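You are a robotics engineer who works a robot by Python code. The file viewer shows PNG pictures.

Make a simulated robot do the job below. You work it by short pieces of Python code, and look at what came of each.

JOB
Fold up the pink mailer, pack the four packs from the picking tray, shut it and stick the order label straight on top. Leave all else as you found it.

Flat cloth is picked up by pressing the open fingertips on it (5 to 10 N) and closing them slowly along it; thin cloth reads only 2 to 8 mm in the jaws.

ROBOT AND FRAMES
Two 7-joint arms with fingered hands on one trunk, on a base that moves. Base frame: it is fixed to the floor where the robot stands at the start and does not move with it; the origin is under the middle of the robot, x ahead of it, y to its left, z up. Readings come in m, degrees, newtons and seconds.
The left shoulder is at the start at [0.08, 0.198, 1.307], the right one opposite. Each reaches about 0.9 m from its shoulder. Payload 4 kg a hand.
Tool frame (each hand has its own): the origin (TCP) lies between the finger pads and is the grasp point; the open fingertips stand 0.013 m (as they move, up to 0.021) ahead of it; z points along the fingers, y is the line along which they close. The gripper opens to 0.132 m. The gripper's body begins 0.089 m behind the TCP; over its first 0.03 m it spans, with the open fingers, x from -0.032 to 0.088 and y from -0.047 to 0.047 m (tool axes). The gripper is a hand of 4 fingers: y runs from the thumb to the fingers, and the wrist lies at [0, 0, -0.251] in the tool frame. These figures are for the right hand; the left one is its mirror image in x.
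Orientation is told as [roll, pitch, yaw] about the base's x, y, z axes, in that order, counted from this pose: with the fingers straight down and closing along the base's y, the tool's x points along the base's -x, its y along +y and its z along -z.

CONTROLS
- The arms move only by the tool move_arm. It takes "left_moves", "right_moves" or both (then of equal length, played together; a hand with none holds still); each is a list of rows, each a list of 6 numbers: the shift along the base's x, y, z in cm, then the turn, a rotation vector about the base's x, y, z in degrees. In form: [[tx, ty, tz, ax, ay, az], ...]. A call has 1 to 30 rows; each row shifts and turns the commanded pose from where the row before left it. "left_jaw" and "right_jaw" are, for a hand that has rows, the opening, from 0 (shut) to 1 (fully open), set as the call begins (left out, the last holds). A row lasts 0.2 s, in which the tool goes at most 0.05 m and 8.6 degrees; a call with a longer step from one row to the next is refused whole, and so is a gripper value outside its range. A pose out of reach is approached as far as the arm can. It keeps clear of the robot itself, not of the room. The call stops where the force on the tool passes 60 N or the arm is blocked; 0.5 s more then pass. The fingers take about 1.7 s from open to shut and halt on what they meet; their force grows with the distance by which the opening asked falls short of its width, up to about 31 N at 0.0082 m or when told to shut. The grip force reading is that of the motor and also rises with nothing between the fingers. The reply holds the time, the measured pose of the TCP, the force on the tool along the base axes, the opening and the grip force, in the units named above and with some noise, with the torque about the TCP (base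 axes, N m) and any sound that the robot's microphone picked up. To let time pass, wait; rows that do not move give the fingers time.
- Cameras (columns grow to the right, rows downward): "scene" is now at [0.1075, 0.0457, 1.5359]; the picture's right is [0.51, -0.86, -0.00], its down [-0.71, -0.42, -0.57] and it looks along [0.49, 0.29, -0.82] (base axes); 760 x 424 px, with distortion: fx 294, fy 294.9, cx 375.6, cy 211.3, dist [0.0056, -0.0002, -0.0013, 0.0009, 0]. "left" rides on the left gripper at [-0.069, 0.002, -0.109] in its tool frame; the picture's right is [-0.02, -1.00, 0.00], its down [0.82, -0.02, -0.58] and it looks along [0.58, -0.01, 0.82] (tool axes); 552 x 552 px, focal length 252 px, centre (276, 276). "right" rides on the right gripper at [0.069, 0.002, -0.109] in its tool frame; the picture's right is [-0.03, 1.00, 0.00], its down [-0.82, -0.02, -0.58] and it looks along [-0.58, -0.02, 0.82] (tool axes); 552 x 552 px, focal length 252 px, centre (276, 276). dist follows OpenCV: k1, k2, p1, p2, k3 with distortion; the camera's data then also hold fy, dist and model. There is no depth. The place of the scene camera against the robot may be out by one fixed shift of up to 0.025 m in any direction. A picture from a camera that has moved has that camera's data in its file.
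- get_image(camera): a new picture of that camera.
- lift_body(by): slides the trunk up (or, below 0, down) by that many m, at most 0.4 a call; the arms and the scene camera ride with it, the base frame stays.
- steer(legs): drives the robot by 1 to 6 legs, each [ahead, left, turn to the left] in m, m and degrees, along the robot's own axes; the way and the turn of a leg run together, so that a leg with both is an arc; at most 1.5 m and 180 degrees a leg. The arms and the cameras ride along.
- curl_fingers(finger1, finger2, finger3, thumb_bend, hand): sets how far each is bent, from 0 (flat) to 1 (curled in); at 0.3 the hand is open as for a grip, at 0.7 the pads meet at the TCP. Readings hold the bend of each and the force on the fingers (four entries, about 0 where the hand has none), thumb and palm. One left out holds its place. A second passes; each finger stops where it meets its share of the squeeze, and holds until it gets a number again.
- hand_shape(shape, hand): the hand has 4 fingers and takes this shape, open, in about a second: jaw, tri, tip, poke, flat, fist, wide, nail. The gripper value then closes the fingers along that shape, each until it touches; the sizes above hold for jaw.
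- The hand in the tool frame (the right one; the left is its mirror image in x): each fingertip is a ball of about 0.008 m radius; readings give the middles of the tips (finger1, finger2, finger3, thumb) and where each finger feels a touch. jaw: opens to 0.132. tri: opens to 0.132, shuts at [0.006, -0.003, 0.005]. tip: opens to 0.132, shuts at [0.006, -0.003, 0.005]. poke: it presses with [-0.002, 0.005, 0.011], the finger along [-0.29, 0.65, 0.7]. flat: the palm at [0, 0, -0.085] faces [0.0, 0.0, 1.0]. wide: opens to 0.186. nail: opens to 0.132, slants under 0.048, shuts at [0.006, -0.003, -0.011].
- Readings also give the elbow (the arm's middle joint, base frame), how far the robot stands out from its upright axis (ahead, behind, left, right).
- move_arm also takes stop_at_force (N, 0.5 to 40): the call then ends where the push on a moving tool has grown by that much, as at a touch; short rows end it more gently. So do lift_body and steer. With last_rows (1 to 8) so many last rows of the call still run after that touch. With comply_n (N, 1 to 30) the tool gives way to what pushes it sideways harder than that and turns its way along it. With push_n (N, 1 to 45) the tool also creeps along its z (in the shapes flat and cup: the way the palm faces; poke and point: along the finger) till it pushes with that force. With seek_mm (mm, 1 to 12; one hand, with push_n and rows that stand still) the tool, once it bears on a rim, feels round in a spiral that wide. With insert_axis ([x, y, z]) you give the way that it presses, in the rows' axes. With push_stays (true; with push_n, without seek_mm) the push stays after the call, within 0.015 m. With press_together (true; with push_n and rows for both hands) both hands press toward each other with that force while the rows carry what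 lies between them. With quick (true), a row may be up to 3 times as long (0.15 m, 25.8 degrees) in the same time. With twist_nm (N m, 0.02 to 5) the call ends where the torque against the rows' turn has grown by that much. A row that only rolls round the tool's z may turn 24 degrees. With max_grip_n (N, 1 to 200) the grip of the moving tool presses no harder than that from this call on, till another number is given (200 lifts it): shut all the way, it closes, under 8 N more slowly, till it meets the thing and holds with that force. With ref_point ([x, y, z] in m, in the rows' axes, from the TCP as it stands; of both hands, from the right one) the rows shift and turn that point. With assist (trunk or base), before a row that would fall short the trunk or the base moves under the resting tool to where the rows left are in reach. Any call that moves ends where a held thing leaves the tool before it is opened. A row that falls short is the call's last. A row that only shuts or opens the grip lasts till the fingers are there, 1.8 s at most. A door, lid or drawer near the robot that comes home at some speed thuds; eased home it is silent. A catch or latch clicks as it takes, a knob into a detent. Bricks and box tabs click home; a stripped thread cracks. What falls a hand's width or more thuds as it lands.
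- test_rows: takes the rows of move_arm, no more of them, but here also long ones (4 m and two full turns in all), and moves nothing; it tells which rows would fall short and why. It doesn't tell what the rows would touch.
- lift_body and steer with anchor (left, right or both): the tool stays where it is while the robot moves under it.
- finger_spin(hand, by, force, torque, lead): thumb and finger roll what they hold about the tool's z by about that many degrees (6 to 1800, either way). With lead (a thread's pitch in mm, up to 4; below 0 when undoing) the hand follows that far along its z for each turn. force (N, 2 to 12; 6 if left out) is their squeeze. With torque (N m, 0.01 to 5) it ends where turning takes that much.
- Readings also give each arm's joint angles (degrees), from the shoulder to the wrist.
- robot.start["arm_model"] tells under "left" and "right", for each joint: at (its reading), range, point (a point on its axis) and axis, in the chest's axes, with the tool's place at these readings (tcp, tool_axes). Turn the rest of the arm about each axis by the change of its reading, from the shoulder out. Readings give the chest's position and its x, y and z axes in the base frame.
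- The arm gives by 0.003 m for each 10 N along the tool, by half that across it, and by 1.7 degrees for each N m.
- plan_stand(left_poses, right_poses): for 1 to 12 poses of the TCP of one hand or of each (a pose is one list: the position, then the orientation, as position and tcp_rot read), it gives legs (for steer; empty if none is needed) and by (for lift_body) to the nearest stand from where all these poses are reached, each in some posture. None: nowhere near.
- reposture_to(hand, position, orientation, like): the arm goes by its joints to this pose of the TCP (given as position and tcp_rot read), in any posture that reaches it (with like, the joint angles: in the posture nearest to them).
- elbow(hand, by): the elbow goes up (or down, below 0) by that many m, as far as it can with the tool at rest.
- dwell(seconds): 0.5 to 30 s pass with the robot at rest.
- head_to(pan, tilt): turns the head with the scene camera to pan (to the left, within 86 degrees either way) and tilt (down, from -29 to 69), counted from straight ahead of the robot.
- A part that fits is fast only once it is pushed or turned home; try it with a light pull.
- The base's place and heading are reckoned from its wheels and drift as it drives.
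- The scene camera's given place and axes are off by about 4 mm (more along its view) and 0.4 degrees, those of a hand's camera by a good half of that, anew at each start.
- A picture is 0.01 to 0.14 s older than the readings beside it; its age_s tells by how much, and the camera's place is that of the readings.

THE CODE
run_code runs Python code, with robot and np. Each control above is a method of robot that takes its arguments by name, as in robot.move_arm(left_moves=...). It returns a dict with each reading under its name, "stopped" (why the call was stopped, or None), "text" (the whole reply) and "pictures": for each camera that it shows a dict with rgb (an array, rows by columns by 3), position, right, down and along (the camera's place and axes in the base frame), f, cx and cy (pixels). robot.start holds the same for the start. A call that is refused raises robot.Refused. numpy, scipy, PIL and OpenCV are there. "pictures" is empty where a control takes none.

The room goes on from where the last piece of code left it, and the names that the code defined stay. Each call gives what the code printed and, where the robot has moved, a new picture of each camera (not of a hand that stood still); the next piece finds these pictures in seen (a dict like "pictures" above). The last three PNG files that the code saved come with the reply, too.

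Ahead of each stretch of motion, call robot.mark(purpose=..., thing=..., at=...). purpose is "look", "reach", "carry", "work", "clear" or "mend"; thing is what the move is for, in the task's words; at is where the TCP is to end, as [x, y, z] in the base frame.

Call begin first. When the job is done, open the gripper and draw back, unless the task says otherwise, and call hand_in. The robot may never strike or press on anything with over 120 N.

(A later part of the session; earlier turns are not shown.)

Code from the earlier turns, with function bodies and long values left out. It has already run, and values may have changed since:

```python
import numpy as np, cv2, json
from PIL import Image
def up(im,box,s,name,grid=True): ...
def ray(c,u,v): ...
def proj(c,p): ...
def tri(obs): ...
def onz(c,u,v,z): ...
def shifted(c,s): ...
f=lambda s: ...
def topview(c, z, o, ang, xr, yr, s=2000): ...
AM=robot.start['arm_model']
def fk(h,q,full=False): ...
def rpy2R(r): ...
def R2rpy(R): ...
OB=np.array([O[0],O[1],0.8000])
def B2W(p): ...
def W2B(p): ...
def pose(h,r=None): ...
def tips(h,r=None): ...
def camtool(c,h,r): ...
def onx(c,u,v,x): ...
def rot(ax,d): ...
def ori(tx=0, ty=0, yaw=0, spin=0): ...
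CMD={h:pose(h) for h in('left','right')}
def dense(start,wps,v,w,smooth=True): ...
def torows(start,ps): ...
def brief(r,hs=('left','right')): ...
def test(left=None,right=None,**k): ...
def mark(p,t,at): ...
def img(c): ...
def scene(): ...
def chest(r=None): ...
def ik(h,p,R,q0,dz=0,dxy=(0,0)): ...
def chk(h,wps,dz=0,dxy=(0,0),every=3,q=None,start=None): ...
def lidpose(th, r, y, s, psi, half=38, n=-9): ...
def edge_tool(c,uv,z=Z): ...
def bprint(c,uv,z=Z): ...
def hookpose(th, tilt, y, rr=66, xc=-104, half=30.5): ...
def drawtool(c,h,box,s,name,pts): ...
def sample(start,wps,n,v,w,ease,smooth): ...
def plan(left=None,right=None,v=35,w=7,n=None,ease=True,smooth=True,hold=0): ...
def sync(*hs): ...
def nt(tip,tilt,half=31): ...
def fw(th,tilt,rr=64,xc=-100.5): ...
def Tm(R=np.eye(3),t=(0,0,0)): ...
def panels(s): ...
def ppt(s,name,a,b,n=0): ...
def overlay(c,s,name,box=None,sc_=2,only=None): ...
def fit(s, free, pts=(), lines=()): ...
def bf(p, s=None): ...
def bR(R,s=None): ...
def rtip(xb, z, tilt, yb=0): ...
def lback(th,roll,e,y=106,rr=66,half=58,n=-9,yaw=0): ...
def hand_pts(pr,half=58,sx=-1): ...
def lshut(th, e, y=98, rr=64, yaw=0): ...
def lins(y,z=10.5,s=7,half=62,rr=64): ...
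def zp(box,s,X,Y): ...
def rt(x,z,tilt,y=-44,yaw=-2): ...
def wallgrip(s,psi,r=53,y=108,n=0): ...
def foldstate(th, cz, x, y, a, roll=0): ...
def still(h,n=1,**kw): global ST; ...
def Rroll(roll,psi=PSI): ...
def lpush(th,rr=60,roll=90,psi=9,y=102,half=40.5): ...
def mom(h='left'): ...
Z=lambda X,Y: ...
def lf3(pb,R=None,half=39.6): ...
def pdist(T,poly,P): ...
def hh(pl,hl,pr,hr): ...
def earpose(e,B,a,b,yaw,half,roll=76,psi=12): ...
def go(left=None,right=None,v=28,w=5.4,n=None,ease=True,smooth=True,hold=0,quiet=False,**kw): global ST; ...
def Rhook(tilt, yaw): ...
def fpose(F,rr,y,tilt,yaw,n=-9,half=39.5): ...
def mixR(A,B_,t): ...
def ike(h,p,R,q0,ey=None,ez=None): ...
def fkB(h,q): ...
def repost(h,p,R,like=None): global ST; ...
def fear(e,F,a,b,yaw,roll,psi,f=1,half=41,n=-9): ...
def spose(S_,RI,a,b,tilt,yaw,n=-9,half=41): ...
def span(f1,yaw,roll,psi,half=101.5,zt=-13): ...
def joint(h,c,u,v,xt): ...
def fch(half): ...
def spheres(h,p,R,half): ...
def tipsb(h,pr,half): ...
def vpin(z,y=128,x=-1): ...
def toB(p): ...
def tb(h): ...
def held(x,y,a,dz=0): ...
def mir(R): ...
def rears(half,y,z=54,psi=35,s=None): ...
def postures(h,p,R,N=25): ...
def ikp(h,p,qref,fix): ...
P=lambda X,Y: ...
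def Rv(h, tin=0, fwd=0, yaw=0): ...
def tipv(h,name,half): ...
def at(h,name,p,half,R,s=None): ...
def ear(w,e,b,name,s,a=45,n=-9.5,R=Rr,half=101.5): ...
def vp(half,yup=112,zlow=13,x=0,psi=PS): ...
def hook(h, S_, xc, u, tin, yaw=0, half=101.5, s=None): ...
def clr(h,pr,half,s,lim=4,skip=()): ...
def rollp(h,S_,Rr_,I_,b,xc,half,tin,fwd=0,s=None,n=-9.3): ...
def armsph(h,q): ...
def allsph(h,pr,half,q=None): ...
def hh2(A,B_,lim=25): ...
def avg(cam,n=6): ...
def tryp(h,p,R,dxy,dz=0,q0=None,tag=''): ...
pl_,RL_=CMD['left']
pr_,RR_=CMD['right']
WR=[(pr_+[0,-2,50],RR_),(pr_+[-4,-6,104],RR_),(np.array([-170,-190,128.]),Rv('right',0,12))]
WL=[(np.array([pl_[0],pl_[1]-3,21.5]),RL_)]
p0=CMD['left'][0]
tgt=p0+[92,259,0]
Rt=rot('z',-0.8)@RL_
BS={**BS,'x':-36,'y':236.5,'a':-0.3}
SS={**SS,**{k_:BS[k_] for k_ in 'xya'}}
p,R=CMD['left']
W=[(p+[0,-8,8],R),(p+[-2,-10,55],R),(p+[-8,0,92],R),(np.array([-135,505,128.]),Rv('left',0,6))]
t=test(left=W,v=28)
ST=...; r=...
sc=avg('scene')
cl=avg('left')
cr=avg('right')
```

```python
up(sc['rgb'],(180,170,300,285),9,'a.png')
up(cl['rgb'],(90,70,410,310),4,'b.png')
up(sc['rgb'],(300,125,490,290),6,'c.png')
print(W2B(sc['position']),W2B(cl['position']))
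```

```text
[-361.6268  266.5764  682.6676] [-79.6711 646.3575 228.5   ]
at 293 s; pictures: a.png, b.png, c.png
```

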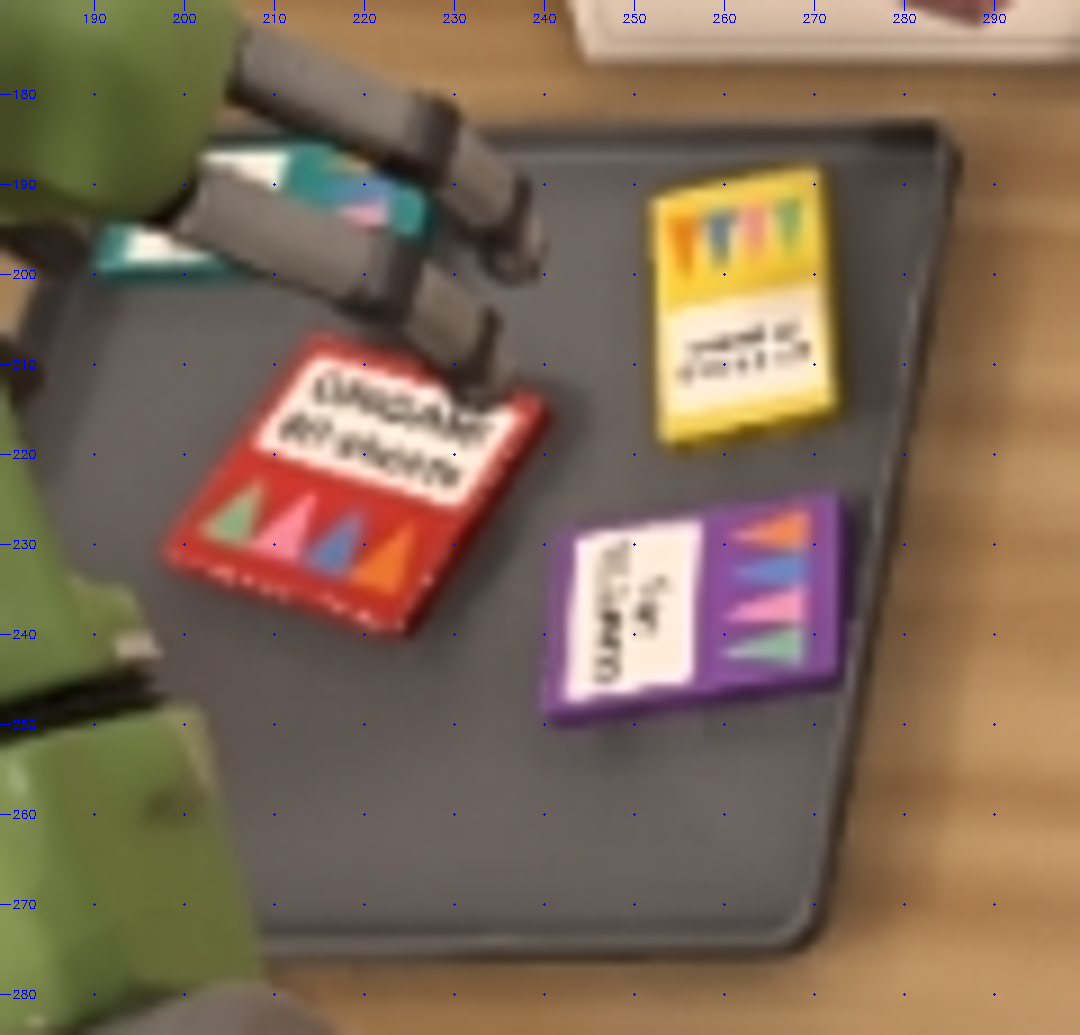

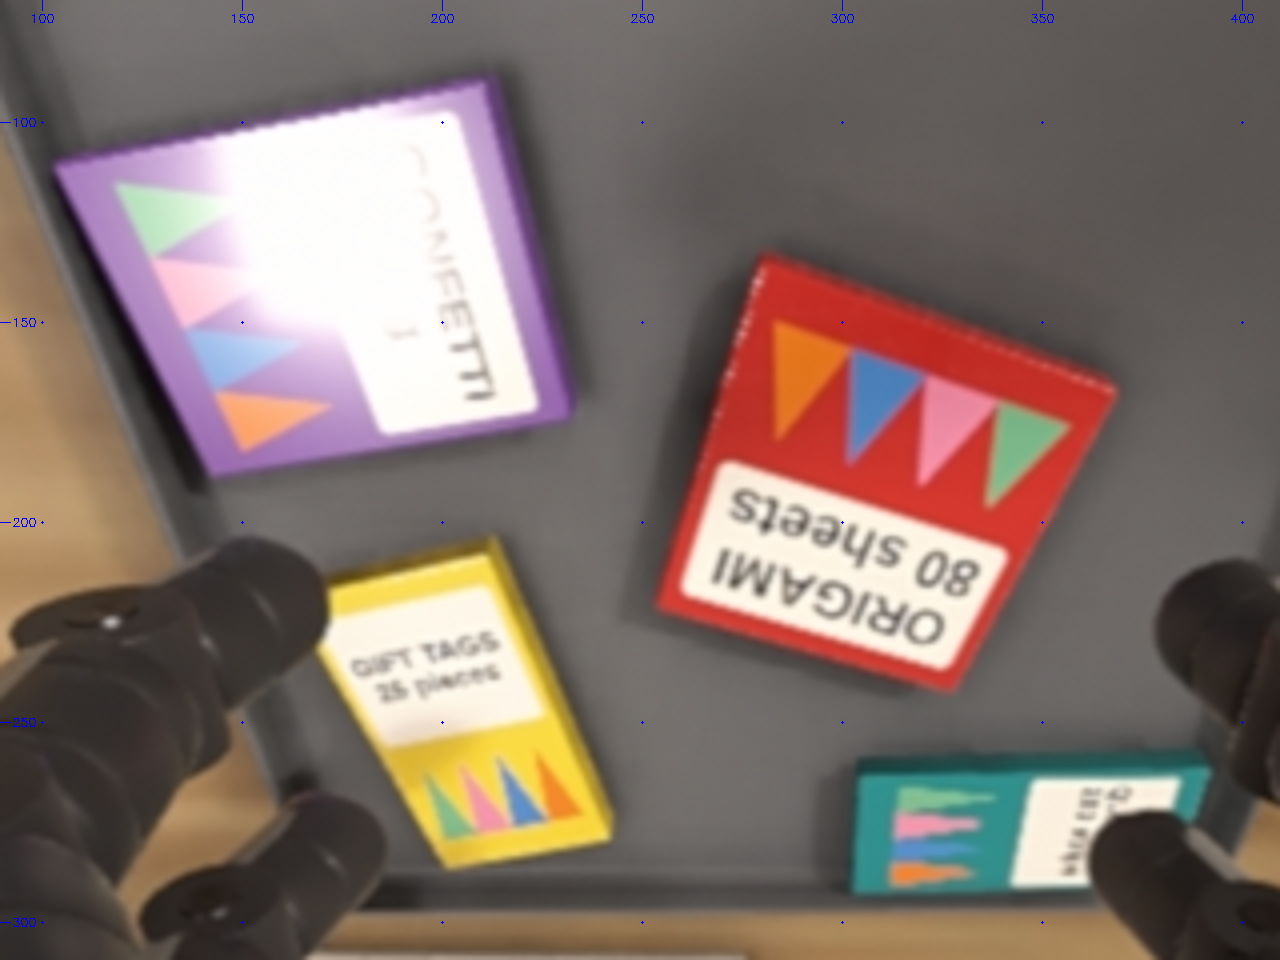

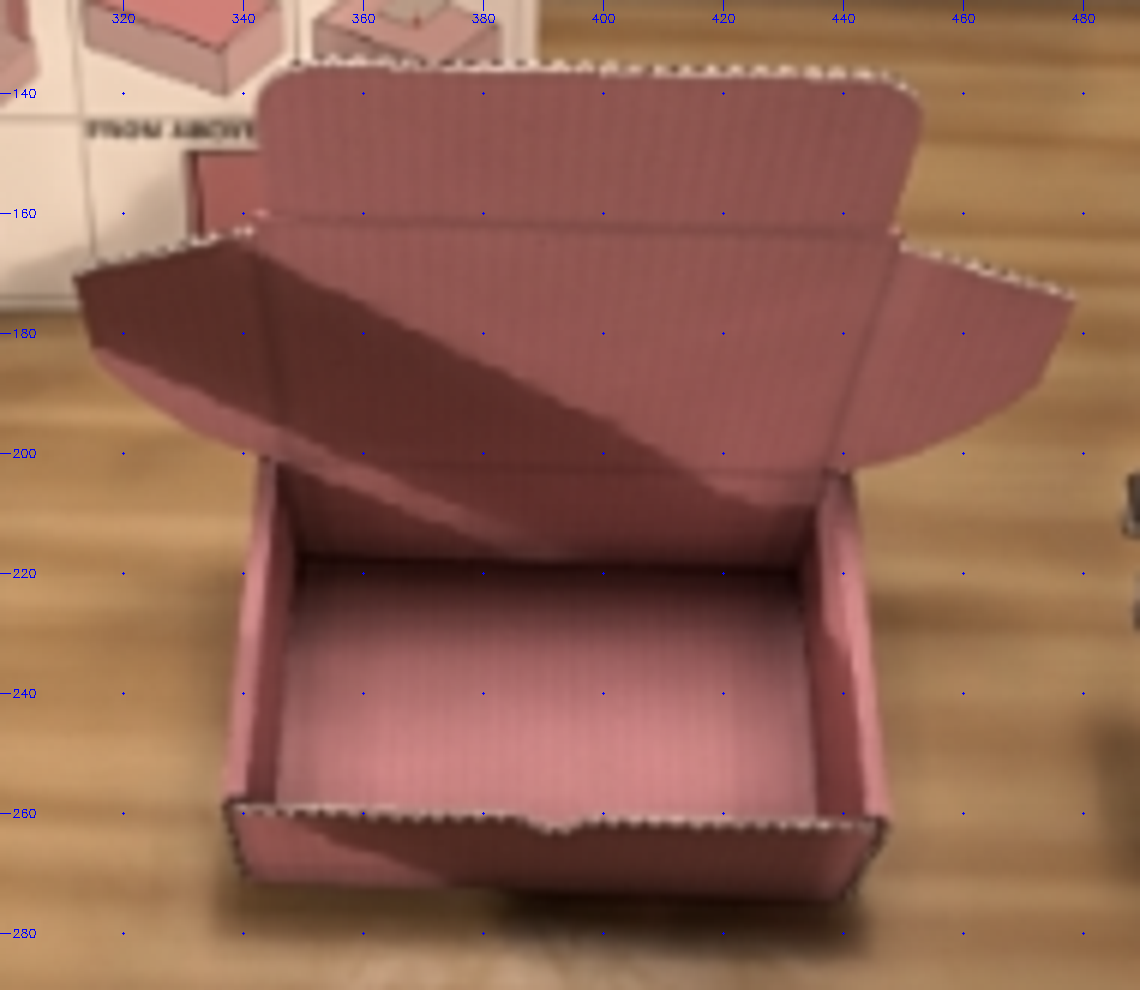

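```python
L=lambda X,Y:(90+X/4-.5,70+Y/4-.5)
S=lambda X,Y:(180+X/9-.5,170+Y/9-.5)
prs={'red_nr':((763,254),(403,628)),'red_nl':((1117,389),(160,549)),'red_fr':((657,606),(546,399)),'red_fl':((955,693),(308,332)),
'pur_nr':((52,162),(836,673)),'pur_nl':((483,79),(541,711)),'pur_fl':((567,419),(560,527)),'pur_fr':((212,479),(839,491)),
'yel_nl':((490,554),(658,441)),'yel_fl':((607,839),(648,198)),'yel_fr':((447,869),(820,165))}
for k,(a,b) in prs.items():
    p,e=tri([(cl,*L(*a)),(sc,*S(*b))]);print(k,W2B(p).round(1),e)
for nm,t,b in (('yel',(490,554),(497,536)),('pur',(483,79),(498,76)),('teal',(860,773),(858,759)),('red',(763,254),(763,252))):
    pb=W2B(onz(cl,*L(*b),0.804))
    for h in (12,16,20,24): print(nm,h,(W2B(onz(cl,*L(*t),0.8+h/1000))-pb).round(1))
C=lambda X,Y:(300+X/6-.5,125+Y/6-.5)
SS=fit(SS,['x','y','a','F','B','Lid','Tk'],pts=[(sc,C(245,881),'bottom',(-78.5,120.5)),(sc,C(845,899),'bottom',(-78.5,-120.5)),(sc,C(224,800),'SL',(-78.5,77.5)),(sc,C(888,820),'SR',(-78.5,-77.5)),(sc,C(257,457),'SL',(78.5,77.5)),(sc,C(852,472),'SR',(78.5,-77.5)),(sc,C(557,831),'F',(-66,0)),(sc,C(74,277),'DL',(119,68)),(sc,C(1076,296),'DR',(119,-68)),(sc,C(262,216),'Tk',(0,106)),(sc,C(893,234),'Tk',(0,-106))],lines=[(sc,C(400,64),'Tk',(72,-89),(72,89)),(sc,C(800,73),'Tk',(72,-89),(72,89)),(sc,C(550,464),'Lid',(0,-110),(0,110))])
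overlay(sc,SS,'c.png',(300,125,490,290),6)
```

```text
red_nr [-34.8 649.4  15.5] [0.0027, 0.0027]
red_nl [-15.9 717.8  27. ] [0.0025, 0.0025]
red_fr [ 41.1 627.7  13. ] [0.0027, 0.0027]
red_fl [ 62.3 702.4  15.8] [0.0027, 0.0027]
pur_nr [-47.9 524.2  17.5] [0.0014, 0.0014]
pur_nl [-61.2 602.1  20. ] [0.0019, 0.0019]
pur_fl [ -4.5 610.8  18.7] [0.0025, 0.0025]
pur_fr [  9.3 533.9  17.2] [0.0016, 0.0016]
yel_nl [ 26.5 590.4  15.5] [0.0019, 0.0019]
yel_fl [112.6 611.7  15.9] [0.0021, 0.0021]
yel_fr [128.5 563.   12. ] [0.0018, 0.0018]
yel 12 [ 0.7 -0.2  8. ]
yel 16 [-1.3  0.8 12. ]
yel 20 [-3.2  1.9 16. ]
yel 24 [-5.2  2.9 20. ]
pur 12 [-0.1 -1.1  8. ]
pur 16 [-0.5 -0.3 12. ]
pur 20 [-0.8  0.6 16. ]
pur 24 [-1.1  1.4 20. ]
teal 12 [-1.3 -0.3  8. ]
teal 16 [-4.4 -0.9 12. ]
teal 20 [-7.5 -1.5 16. ]
teal 24 [-10.6  -2.2  20. ]
red 12 [-1.2 -0.1  8. ]
red 16 [-2.  -0.2 12. ]
red 20 [-2.8 -0.3 16. ]
red 24 [-3.6 -0.4 20. ]
{'x': -34.9, 'y': 228.8, 'a': -1.5, 'B': 91.7, 'F': 87.7, 'BL': 90, 'FL': 90, 'SL': 91, 'Lid': -0.3, 'Tk': -0.7, 'BR': 90, 'FR': 90, 'SR': 91, 'RR': 90, 'IR': 90, 'RL': 90, 'IL': 90} res [ 0.4  0.1  0.2  0.   0.9  1.1 -0.9  0.9  1.6 -1.  -1.1 -1.2 -0.6 -0.  -1.2 -0.8  0.9 -0.1  0.2  0.6 -0.1 -0.1  0.1 -0.1  0.1]
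at 293 s; pictures: c.png
```

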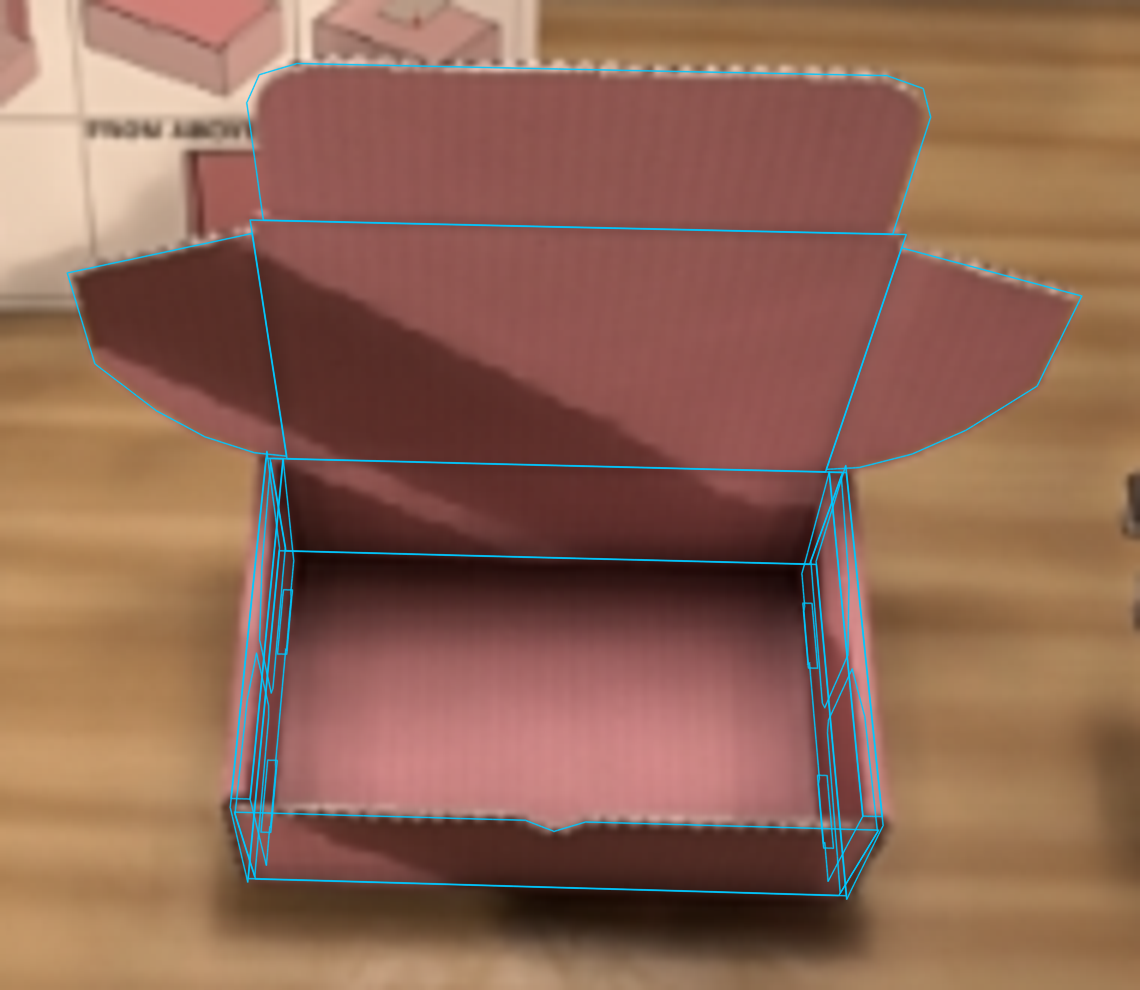

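```python
overlay(cr,SS,'a.png',(380,0,552,320),4)
up(cr['rgb'],(400,0,552,300),4,'b.png')
# own fingertips in the scene picture
im=sc['rgb'].copy()
for h in('left','right'):
    p,R=pose(h)
    for t in ST[h+'_fingertips']:
        print(h,proj(sc,B2W(p+R@np.array(t)*1000)).round(1))
up(sc['rgb'],(470,180,560,250),10,'c.png')
```

```text
left [[231.7 213.5]]
left [[234.7 199.4]]
left [[184.2 198.7]]
left [[179.5 212.5]]
right [[493.  227.5]]
right [[491.1 212. ]]
right [[543.7 212.3]]
right [[547.9 227.8]]
at 293 s; pictures: a.png, b.png, c.png
```

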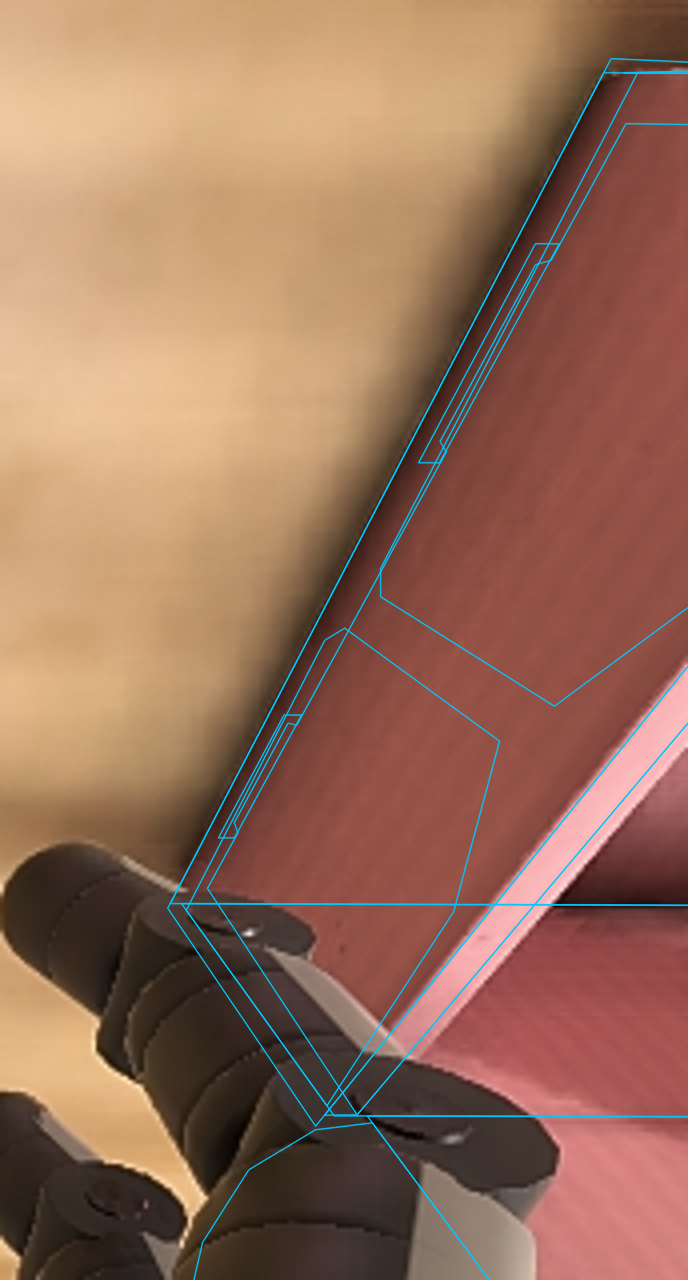

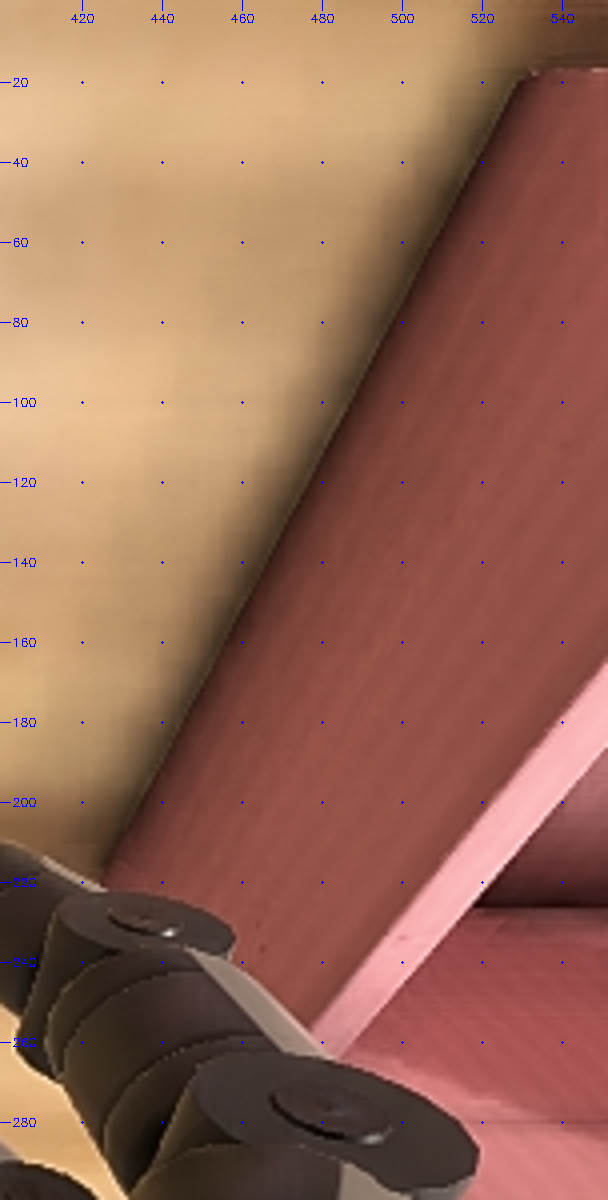

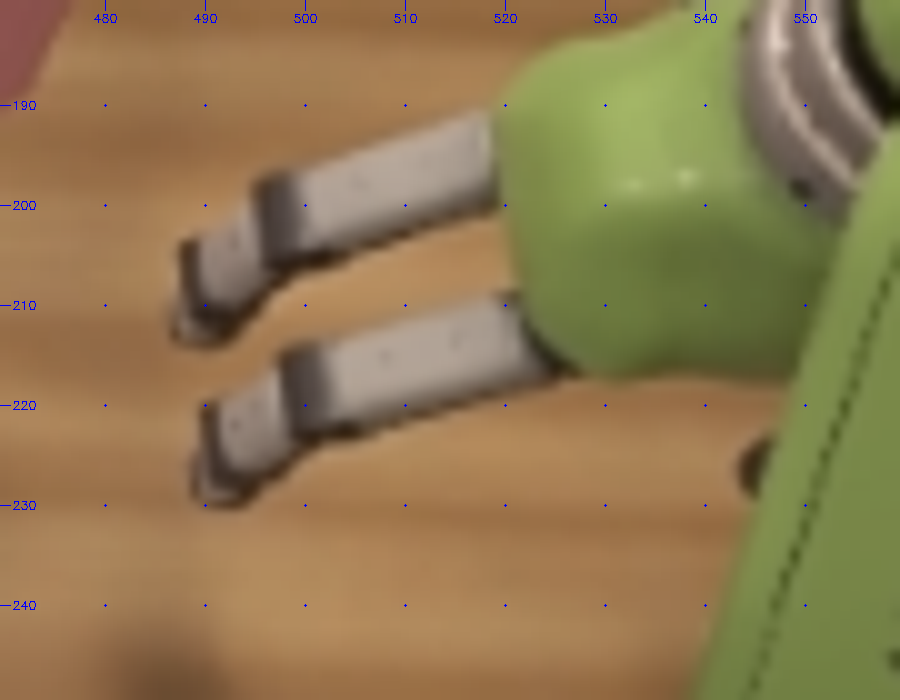

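```python
BS.update(x=SS['x'],y=SS['y'],a=SS['a']);SS['SL']=SS['SR']=90
for k,z in (('red',14),('pur',17.5),('yel',13.5)):
    Pp=np.array([W2B(onz(cl,*L(*a),0.8+z/1000)) for n,(a,b) in prs.items() if n.startswith(k)]);print(k,Pp.round(1).tolist(),Pp.mean(0).round(1))
print('teal',[W2B(onz(cl,*L(*a),0.812)).round(1).tolist() for a in((860,773),(852,893),(1211,766))])
print(np.degrees(np.arctan2(*(Rv('left',0,0,10)[:2,0][::-1]))))
Rr=rot('z',-17)@Rv('left',0,0)
wp=[((11,675,48),Rr)]
chk('left',wp);test(left=wp)
```

```text
red [[-36.9, 650.7, 14.0], [-14.0, 723.9, 14.0], [37.5, 628.1, 14.0], [60.3, 702.4, 14.0]] [ 11.7 676.3  14. ]
pur [[-49.2, 524.9, 17.5], [-62.7, 602.5, 17.5], [-6.7, 611.4, 17.5], [7.5, 534.7, 17.5]] [-27.8 568.4  17.5]
yel [[25.4, 590.4, 13.5], [112.0, 611.2, 13.5], [124.7, 563.6, 13.5]] [ 87.4 588.4  13.5]
teal [[87.8, 681.2, 12.0], [133.5, 683.2, 12.0], [83.4, 775.7, 12.0]]
-9.999999999999998
0 [  2. 655. 107.] [  25.   -2.   64.   56.   67. -154.  -53.]  elb [-274.  535.  242.] wr [-16. 656. 358.]
3 [ 11. 675.  48.] [  26.    9.   45.   58.   58. -146.  -74.]  elb [-256.  546.  220.] wr [ 11. 675. 299.]
5 rows: every row is in reach
left fingertips at the last pose, as now bent (base frame): [[0.241, 0.966, 0.843], [0.277, 0.967, 0.843], [0.273, 1.082, 0.844], [0.237, 1.082, 0.844]]
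at 293 s; pictures: scene
```

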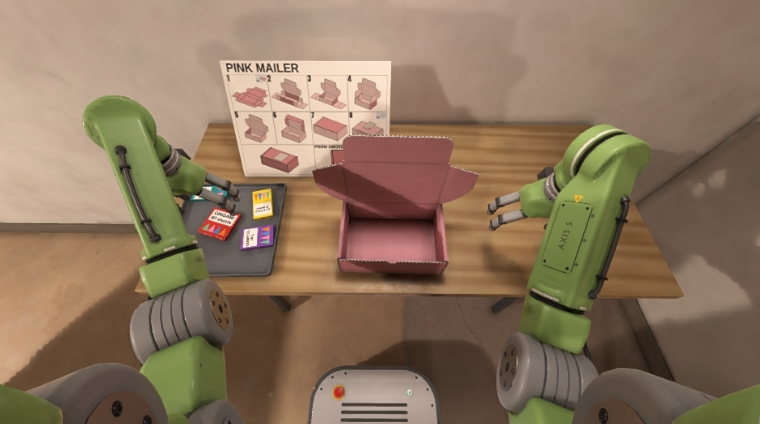

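```python
print(AM['left']['range'])
V=lambda yaw,fwd=0:rot('z',yaw)@Rv('left',0,fwd)
q=ST['left_joint angles']
dxy=(0,0)
def show(p,R,q,tag=''):
    q,ep,er,pts=ik('left',np.array(p,float),R,q);print(tag,np.round(p),q.round(0),'ERR %.0f %.0f'%(ep,er) if ep>1 or er>.5 else '','elb',pts[3].round(0),'wr',pts[5].round(0));return q
for tag,p,yaw in (('red',(11,676,17),-17),('box',bf((5,-38,17)),-1.5),('yel',(75,577,17),14),('box',bf((5,50,17)),-1.5),('pur',(-28,568,17),-79),('pur',(-28,568,17),101),('box',bf((5,-38,27)),-91.5),('box',bf((5,-38,27)),88.5),('teal',(108,728,17),-88),('teal',(108,728,17),92),('teal',(108,728,17),2)):
    show(p,V(yaw),q,tag+' %d'%yaw)
```

```text
[[-107.0, 107.0], [-66.0, 124.0], [-26.0, 95.0], [2.0, 147.0], [-164.0, 164.0], [-164.0, 164.0], [-172.0, 172.0]]
red -17 [ 11 676  17] [  26.    8.   45.   55.   51. -136.  -82.]  elb [-261.  544.  215.] wr [ 11. 676. 268.]
box -1 [-31. 191.  17.] [ -35.    4.   55.   45.   47. -131.   -9.]  elb [-280.  367.  231.] wr [-31. 191. 268.]
yel 14 [ 75 577  17] [  12.   14.   45.   44.   46. -129.  -42.]  elb [-223.  511.  236.] wr [ 75. 577. 268.]
box -1 [-29. 279.  17.] [ -26.   -8.   61.   54.   51. -135.  -15.]  elb [-301.  410.  217.] wr [-28. 279. 268.]
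pur -79 [-28 568  17] [  14.   -6.   42.   78.   64. -152. -120.]  elb [-311.  495.  175.] wr [-28. 568. 268.]
pur 101 [-28 568  17] [  14.  -20.   74.   50.   48. -131.   44.]  elb [-323.  492.  229.] wr [-28. 568. 268.]
box -91 [-31. 191.  27.] [ -35.    8.   44.   57.   54. -140.  -92.]  elb [-276.  364.  214.] wr [-31. 191. 278.]
box 88 [-31. 191.  27.] [ -35.    1.   67.   33.   44. -126.   78.]  elb [-281.  368.  257.] wr [-31. 191. 278.]
teal -88 [108 728  17] [  26.   45.   15.   34.   38. -115. -166.]  elb [-167.  592.  284.] wr [108. 728. 268.]
teal 92 [108 728  17] [  26.   43.   22.   25.   36. -111.   12.]  elb [-166.  593.  298.] wr [108. 728. 268.]
teal 2 [108 728  17] [  26.   44.   19.   30.   37. -113.  -77.]  elb [-167.  592.  290.] wr [108. 728. 268.]
at 293 s; pictures: none, as the robot has not moved
```

```python
mark('reach','red pack (origami)',(11.5,676,18))
r=go(left=[((11.5,676,36),V(-17))],left_jaw=97/186)
c1=avg('left');up(c1['rgb'],(0,0,552,552),1.8,'a.png')
Image.fromarray(topview(c1,0.814,OB,19.1,(-0.08,0.16),(0.55,0.80),4000)).save('b.png')
tb('left')
```

```text
t 294.7 stopped: None
  left p [ 11.3 673.7  37.3] z [ 0. -0. -1.] y [-0.3  -0.96  0.  ] F [-1.   0.7  0.4] M [-0.03  0.01  0.  ] gap 0.095 ff [0.0, 0.0, 0.1, 0.0, 0.0, 0.0] q [25.6, 5.6, 50.8, 52.4, 53.7, -139.4, -79.2]
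  > left joints allow a turn about the tool's z of: [110.0, -270.0]
  > stops so far: 1
  f1 [  2.5 396.9  32.7] None
  f2 [ 37.2 386.6  32.2] None
  f3 [ 67.7 496.3  31. ] None
  th [ 32. 505.  32.] None
at 295 s; pictures: scene, left, a.png, b.png
```

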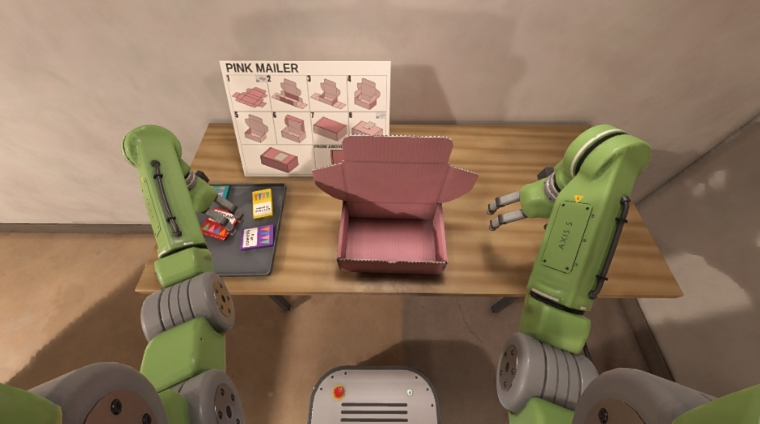

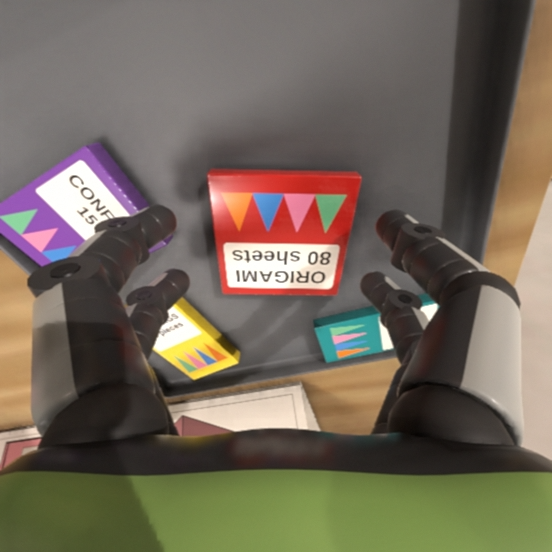

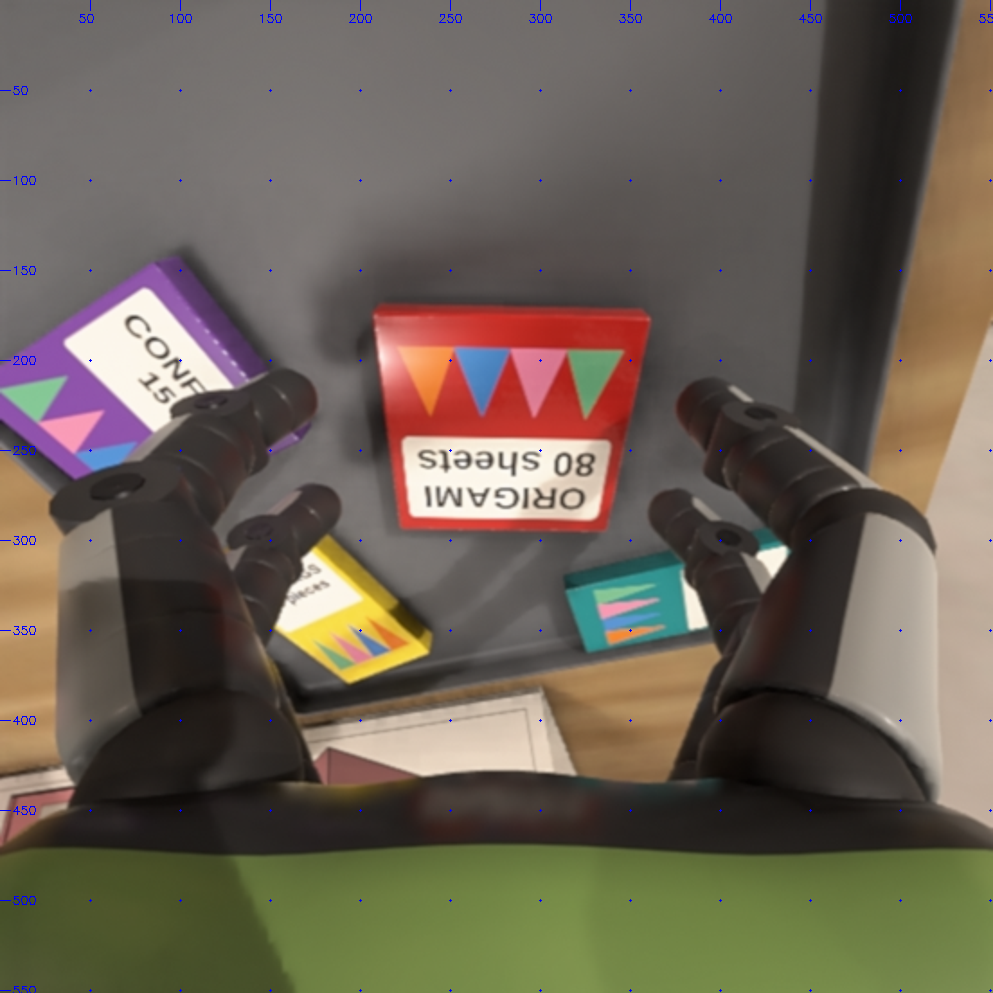

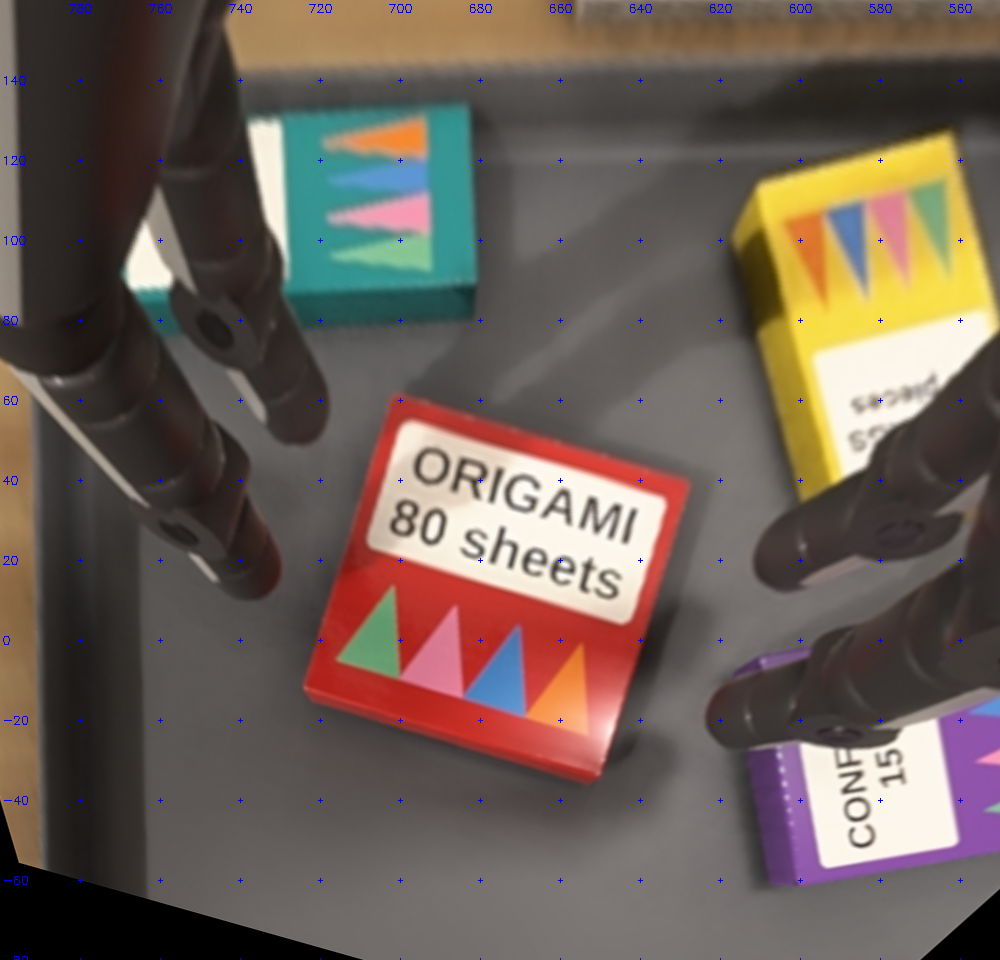

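```python
up(c1['rgb'],(190,150,460,400),4,'a.png')
up(c1['rgb'],(0,130,260,400),4,'b.png')
Image.fromarray(topview(cl,0.814,OB,19.1,(-0.08,0.16),(0.50,0.80),3500)).save('c.png')
```

```text
at 295 s; pictures: a.png, b.png, c.png
```

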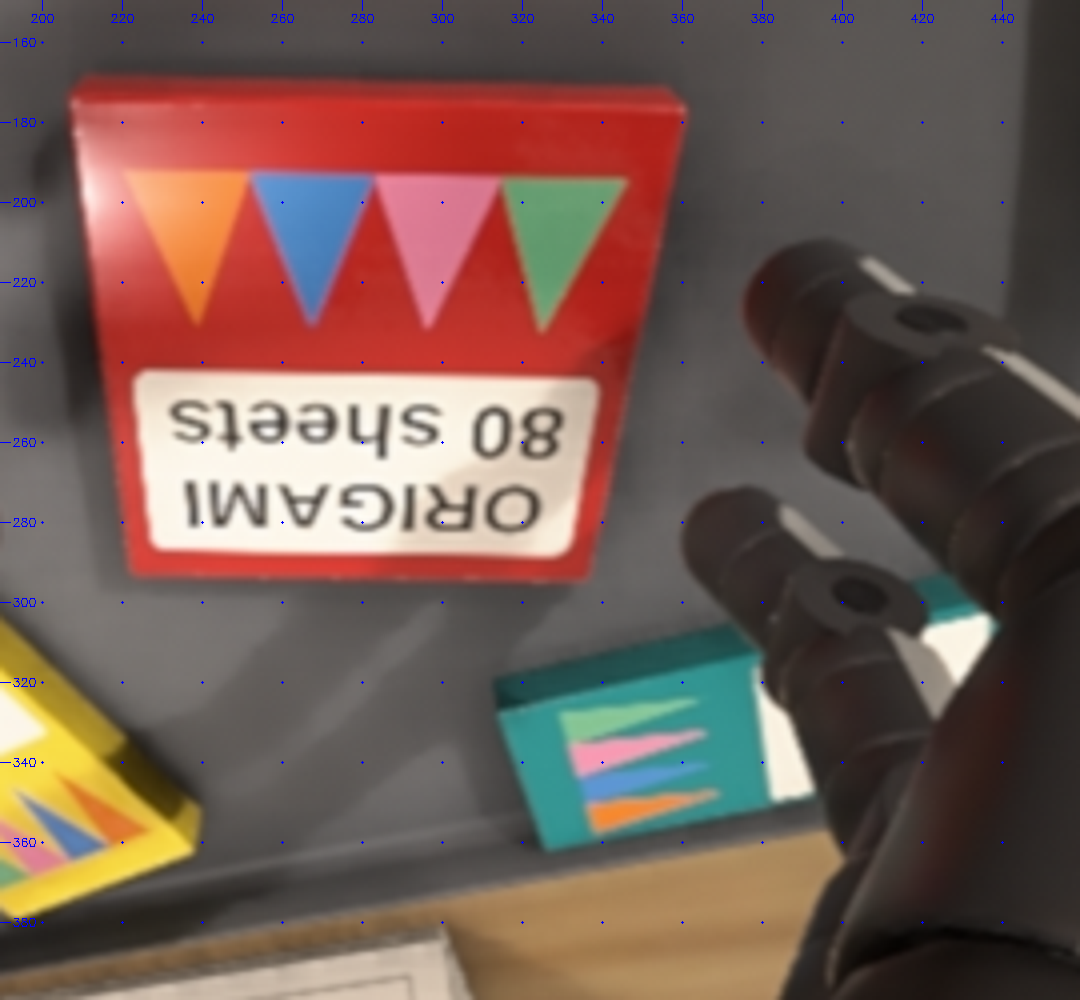

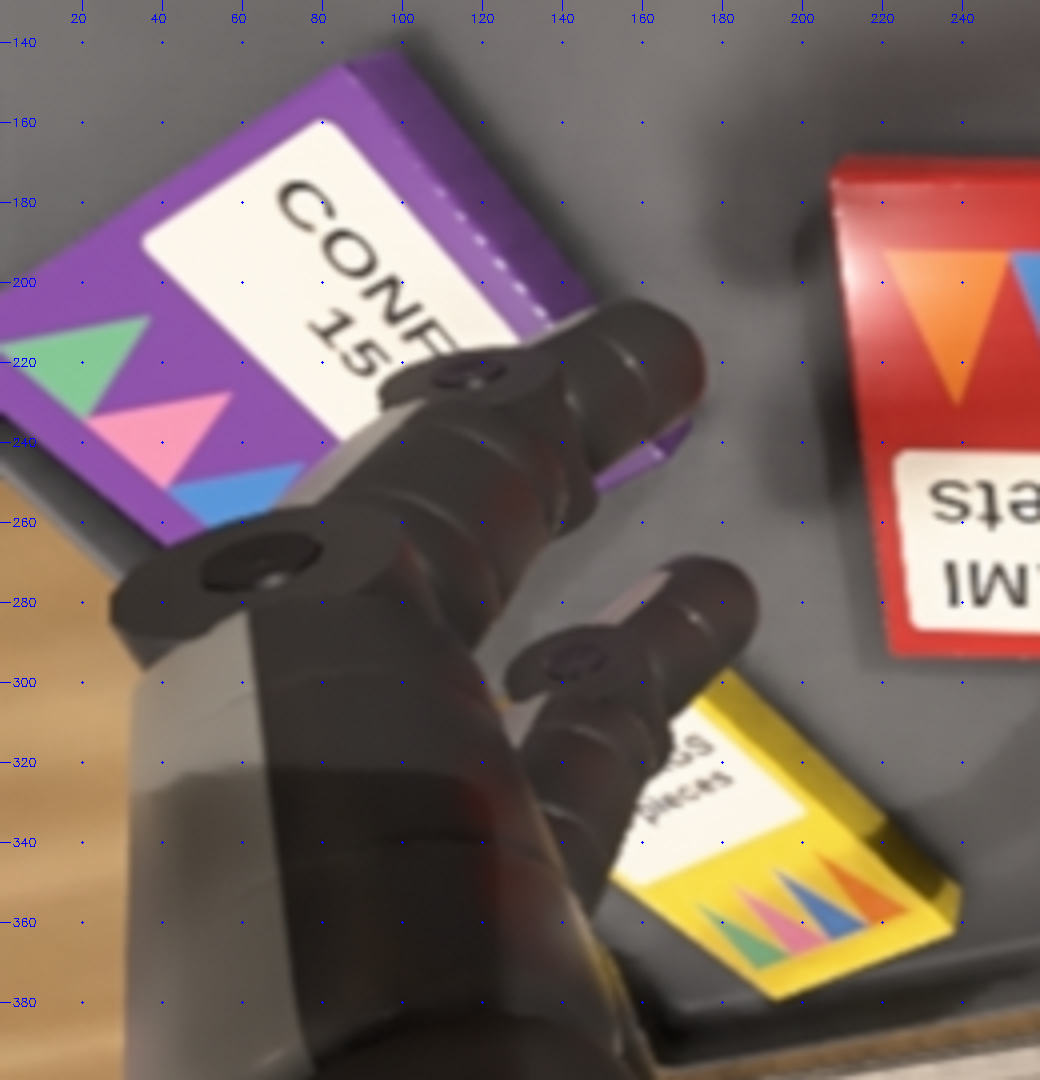

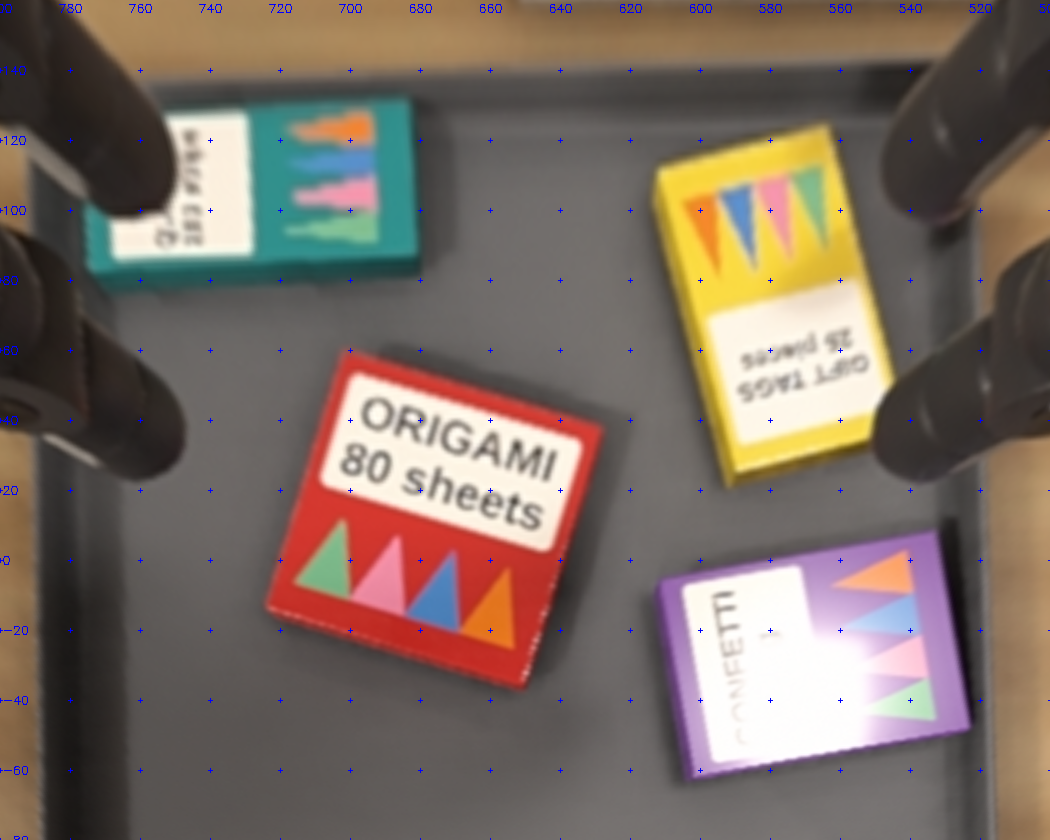

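```python
A1=lambda X,Y:(190+X/4-.5,150+Y/4-.5)
B1=lambda X,Y:(0+X/4-.5,130+Y/4-.5)
T={'red_nr':(L(763,256),A1(71,101)),'red_nl':(L(1117,390),A1(688,109)),'red_fr':(L(657,606),A1(131,576)),'red_fl':(L(955,693),A1(590,582)),
'teal_nr':(L(860,773),A1(499,714)),'teal_nr_b':(L(858,759),A1(494,679)),'teal_fr':(L(852,893),A1(548,852)),
'yel_fl':(L(607,839),B1(955,932)),'yel_fl_b':(L(613,820),B1(961,887)),'yel_fr':(L(447,869),B1(778,1000)),'pur_nl':(L(483,79),B1(342,63)),'pur_nl_b':(L(498,76),B1(399,50)),'pur_fl':(L(567,419),B1(663,463)),'pur_fl_b':(L(576,406),B1(692,428))}
for k,(a,b) in T.items():
    p,e=tri([(cl,*a),(c1,*b)]);print(k,W2B(p).round(1),e)
for z in (2,4,8,14,20,26):
    print(z,'floor edge',W2B(onz(cl,*L(740,868),0.8+z/1000)).round(1),W2B(onz(c1,*A1(330,835),0.8+z/1000)).round(1),'rim top',W2B(onz(cl,*L(740,911),0.8+z/1000)).round(1),W2B(onz(c1,*A1(330,915),0.8+z/1000)).round(1))
print(W2B(c1['position']),c1.get('age_s'),pose('left',robot.get_image(camera='left')) if False else '')
```

```text
red_nr [-35.1 650.5  14.2] [0.0014, 0.0014]
red_nl [-12.9 724.1  14.3] [0.001, 0.001]
red_fr [ 37.  628.6  16.5] [0.0008, 0.0008]
red_fl [ 57.6 701.5  18.6] [0.0004, 0.0004]
teal_nr [ 83.7 680.9  18.5] [0.001, 0.001]
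teal_nr_b [ 87.2 681.3   6.9] [0.0004, 0.0004]
teal_fr [129.4 683.   16.8] [0.0007, 0.0007]
yel_fl [110.6 612.   16. ] [0.0007, 0.0007]
yel_fl_b [112.8 611.7   3.8] [0.0003, 0.0003]
yel_fr [123.7 564.7  15.6] [0.0008, 0.0008]
pur_nl [-62.  602.1  16.1] [0.0007, 0.0007]
pur_nl_b [-61.7 602.7   5.7] [0.0006, 0.0006]
pur_fl [ -5.8 611.4  17.2] [0.0008, 0.0008]
pur_fl_b [ -5.1 611.7   5.9] [0.0003, 0.0003]
2 floor edge [133.3 649.4   2. ] [131.8 635.5   2. ] rim top [152.2 649.8   2. ] [162.2 626.7   2. ]
4 floor edge [131.4 649.4   4. ] [129.2 636.3   4. ] rim top [150.1 649.7   4. ] [159.1 627.6   4. ]
8 floor edge [127.6 649.3   8. ] [124.  637.9   8. ] rim top [146.  649.7   8. ] [153.1 629.4   8. ]
14 floor edge [122.  649.3  14. ] [116.2 640.3  14. ] rim top [139.9 649.6  14. ] [144.1 632.2  14. ]
20 floor edge [116.4 649.2  20. ] [108.5 642.6  20. ] rim top [133.7 649.5  20. ] [135.  634.9  20. ]
26 floor edge [110.7 649.1  26. ] [100.7 645.   26. ] rim top [127.6 649.4  26. ] [126.  637.6  26. ]
[-55.1035 692.2447 146.2   ] 0.051
at 295 s; pictures: none, as the robot has not moved
```

```python
r=go(left=[((11.8,676.3,18.5),V(-17))],v=6,stop_at_force=3)
tb('left')
if not r['stopped']:
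    r=go(left=[CMD['left']],n=1,hold=3,left_jaw=55/186,max_grip_n=12);tb('left')
```

```text
t 296.0 stopped: None
  left p [ 11.4 674.2  20.9] z [ 0. -0. -1.] y [-0.29 -0.96  0.  ] F [ 1.1  0.1 -0.7] M [-0.04 -0.01  0.  ] gap 0.095 ff [0.1, 0.0, 0.0, 0.0, 0.0, 0.1] q [25.7, 6.0, 47.7, 53.2, 51.2, -135.9, -81.7]
  > left joints allow a turn about the tool's z of: [100.0, -270.0]
  > stops so far: 1
  f1 [  2.6 397.3  16.3] None
  f2 [ 37.3 387.1  15.8] None
  f3 [ 67.6 496.8  14.6] None
  th [ 32.  505.5  15.6] None
t 297.8 stopped: None
  left p [ 11.4 674.2  21.3] z [ 0. -0. -1.] y [-0.29 -0.96  0.  ] F [0.  0.1 0.3] M [ 0.05 -0.04  0.01] gap 0.0736 ff [8.7, 8.7, 11.1, 0.0, 6.5, 0.1] q [25.7, 5.9, 47.8, 53.2, 51.2, -135.9, -81.8]
  > left_mean force: [0.06, 0.02, 0.09]
  > left_touch: [[-0.019, 0.0373, 0.006], [0.0174, 0.036, 0.007], [0.0175, -0.0405, 0.0063], [-0.0184, -0.0406, 0.0062]]
  > right_mean force: [0.24, 0.24, 0.03]
  > left joints allow a turn about the tool's z of: [100.0, -270.0]
  > stops so far: 1
  f1 [  6.4 410.6  16.5] [  6.3 415.6  15.3]
  f2 [ 40.7 401.3  16.9] [ 41.7 407.1  14.3]
  f3 [ 64.  485.6  16.2] [ 62.3 480.8  15. ]
  th [ 29.2 495.3  15.1] [ 27.8 490.5  15.1]
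at 298 s; pictures: scene, left
```

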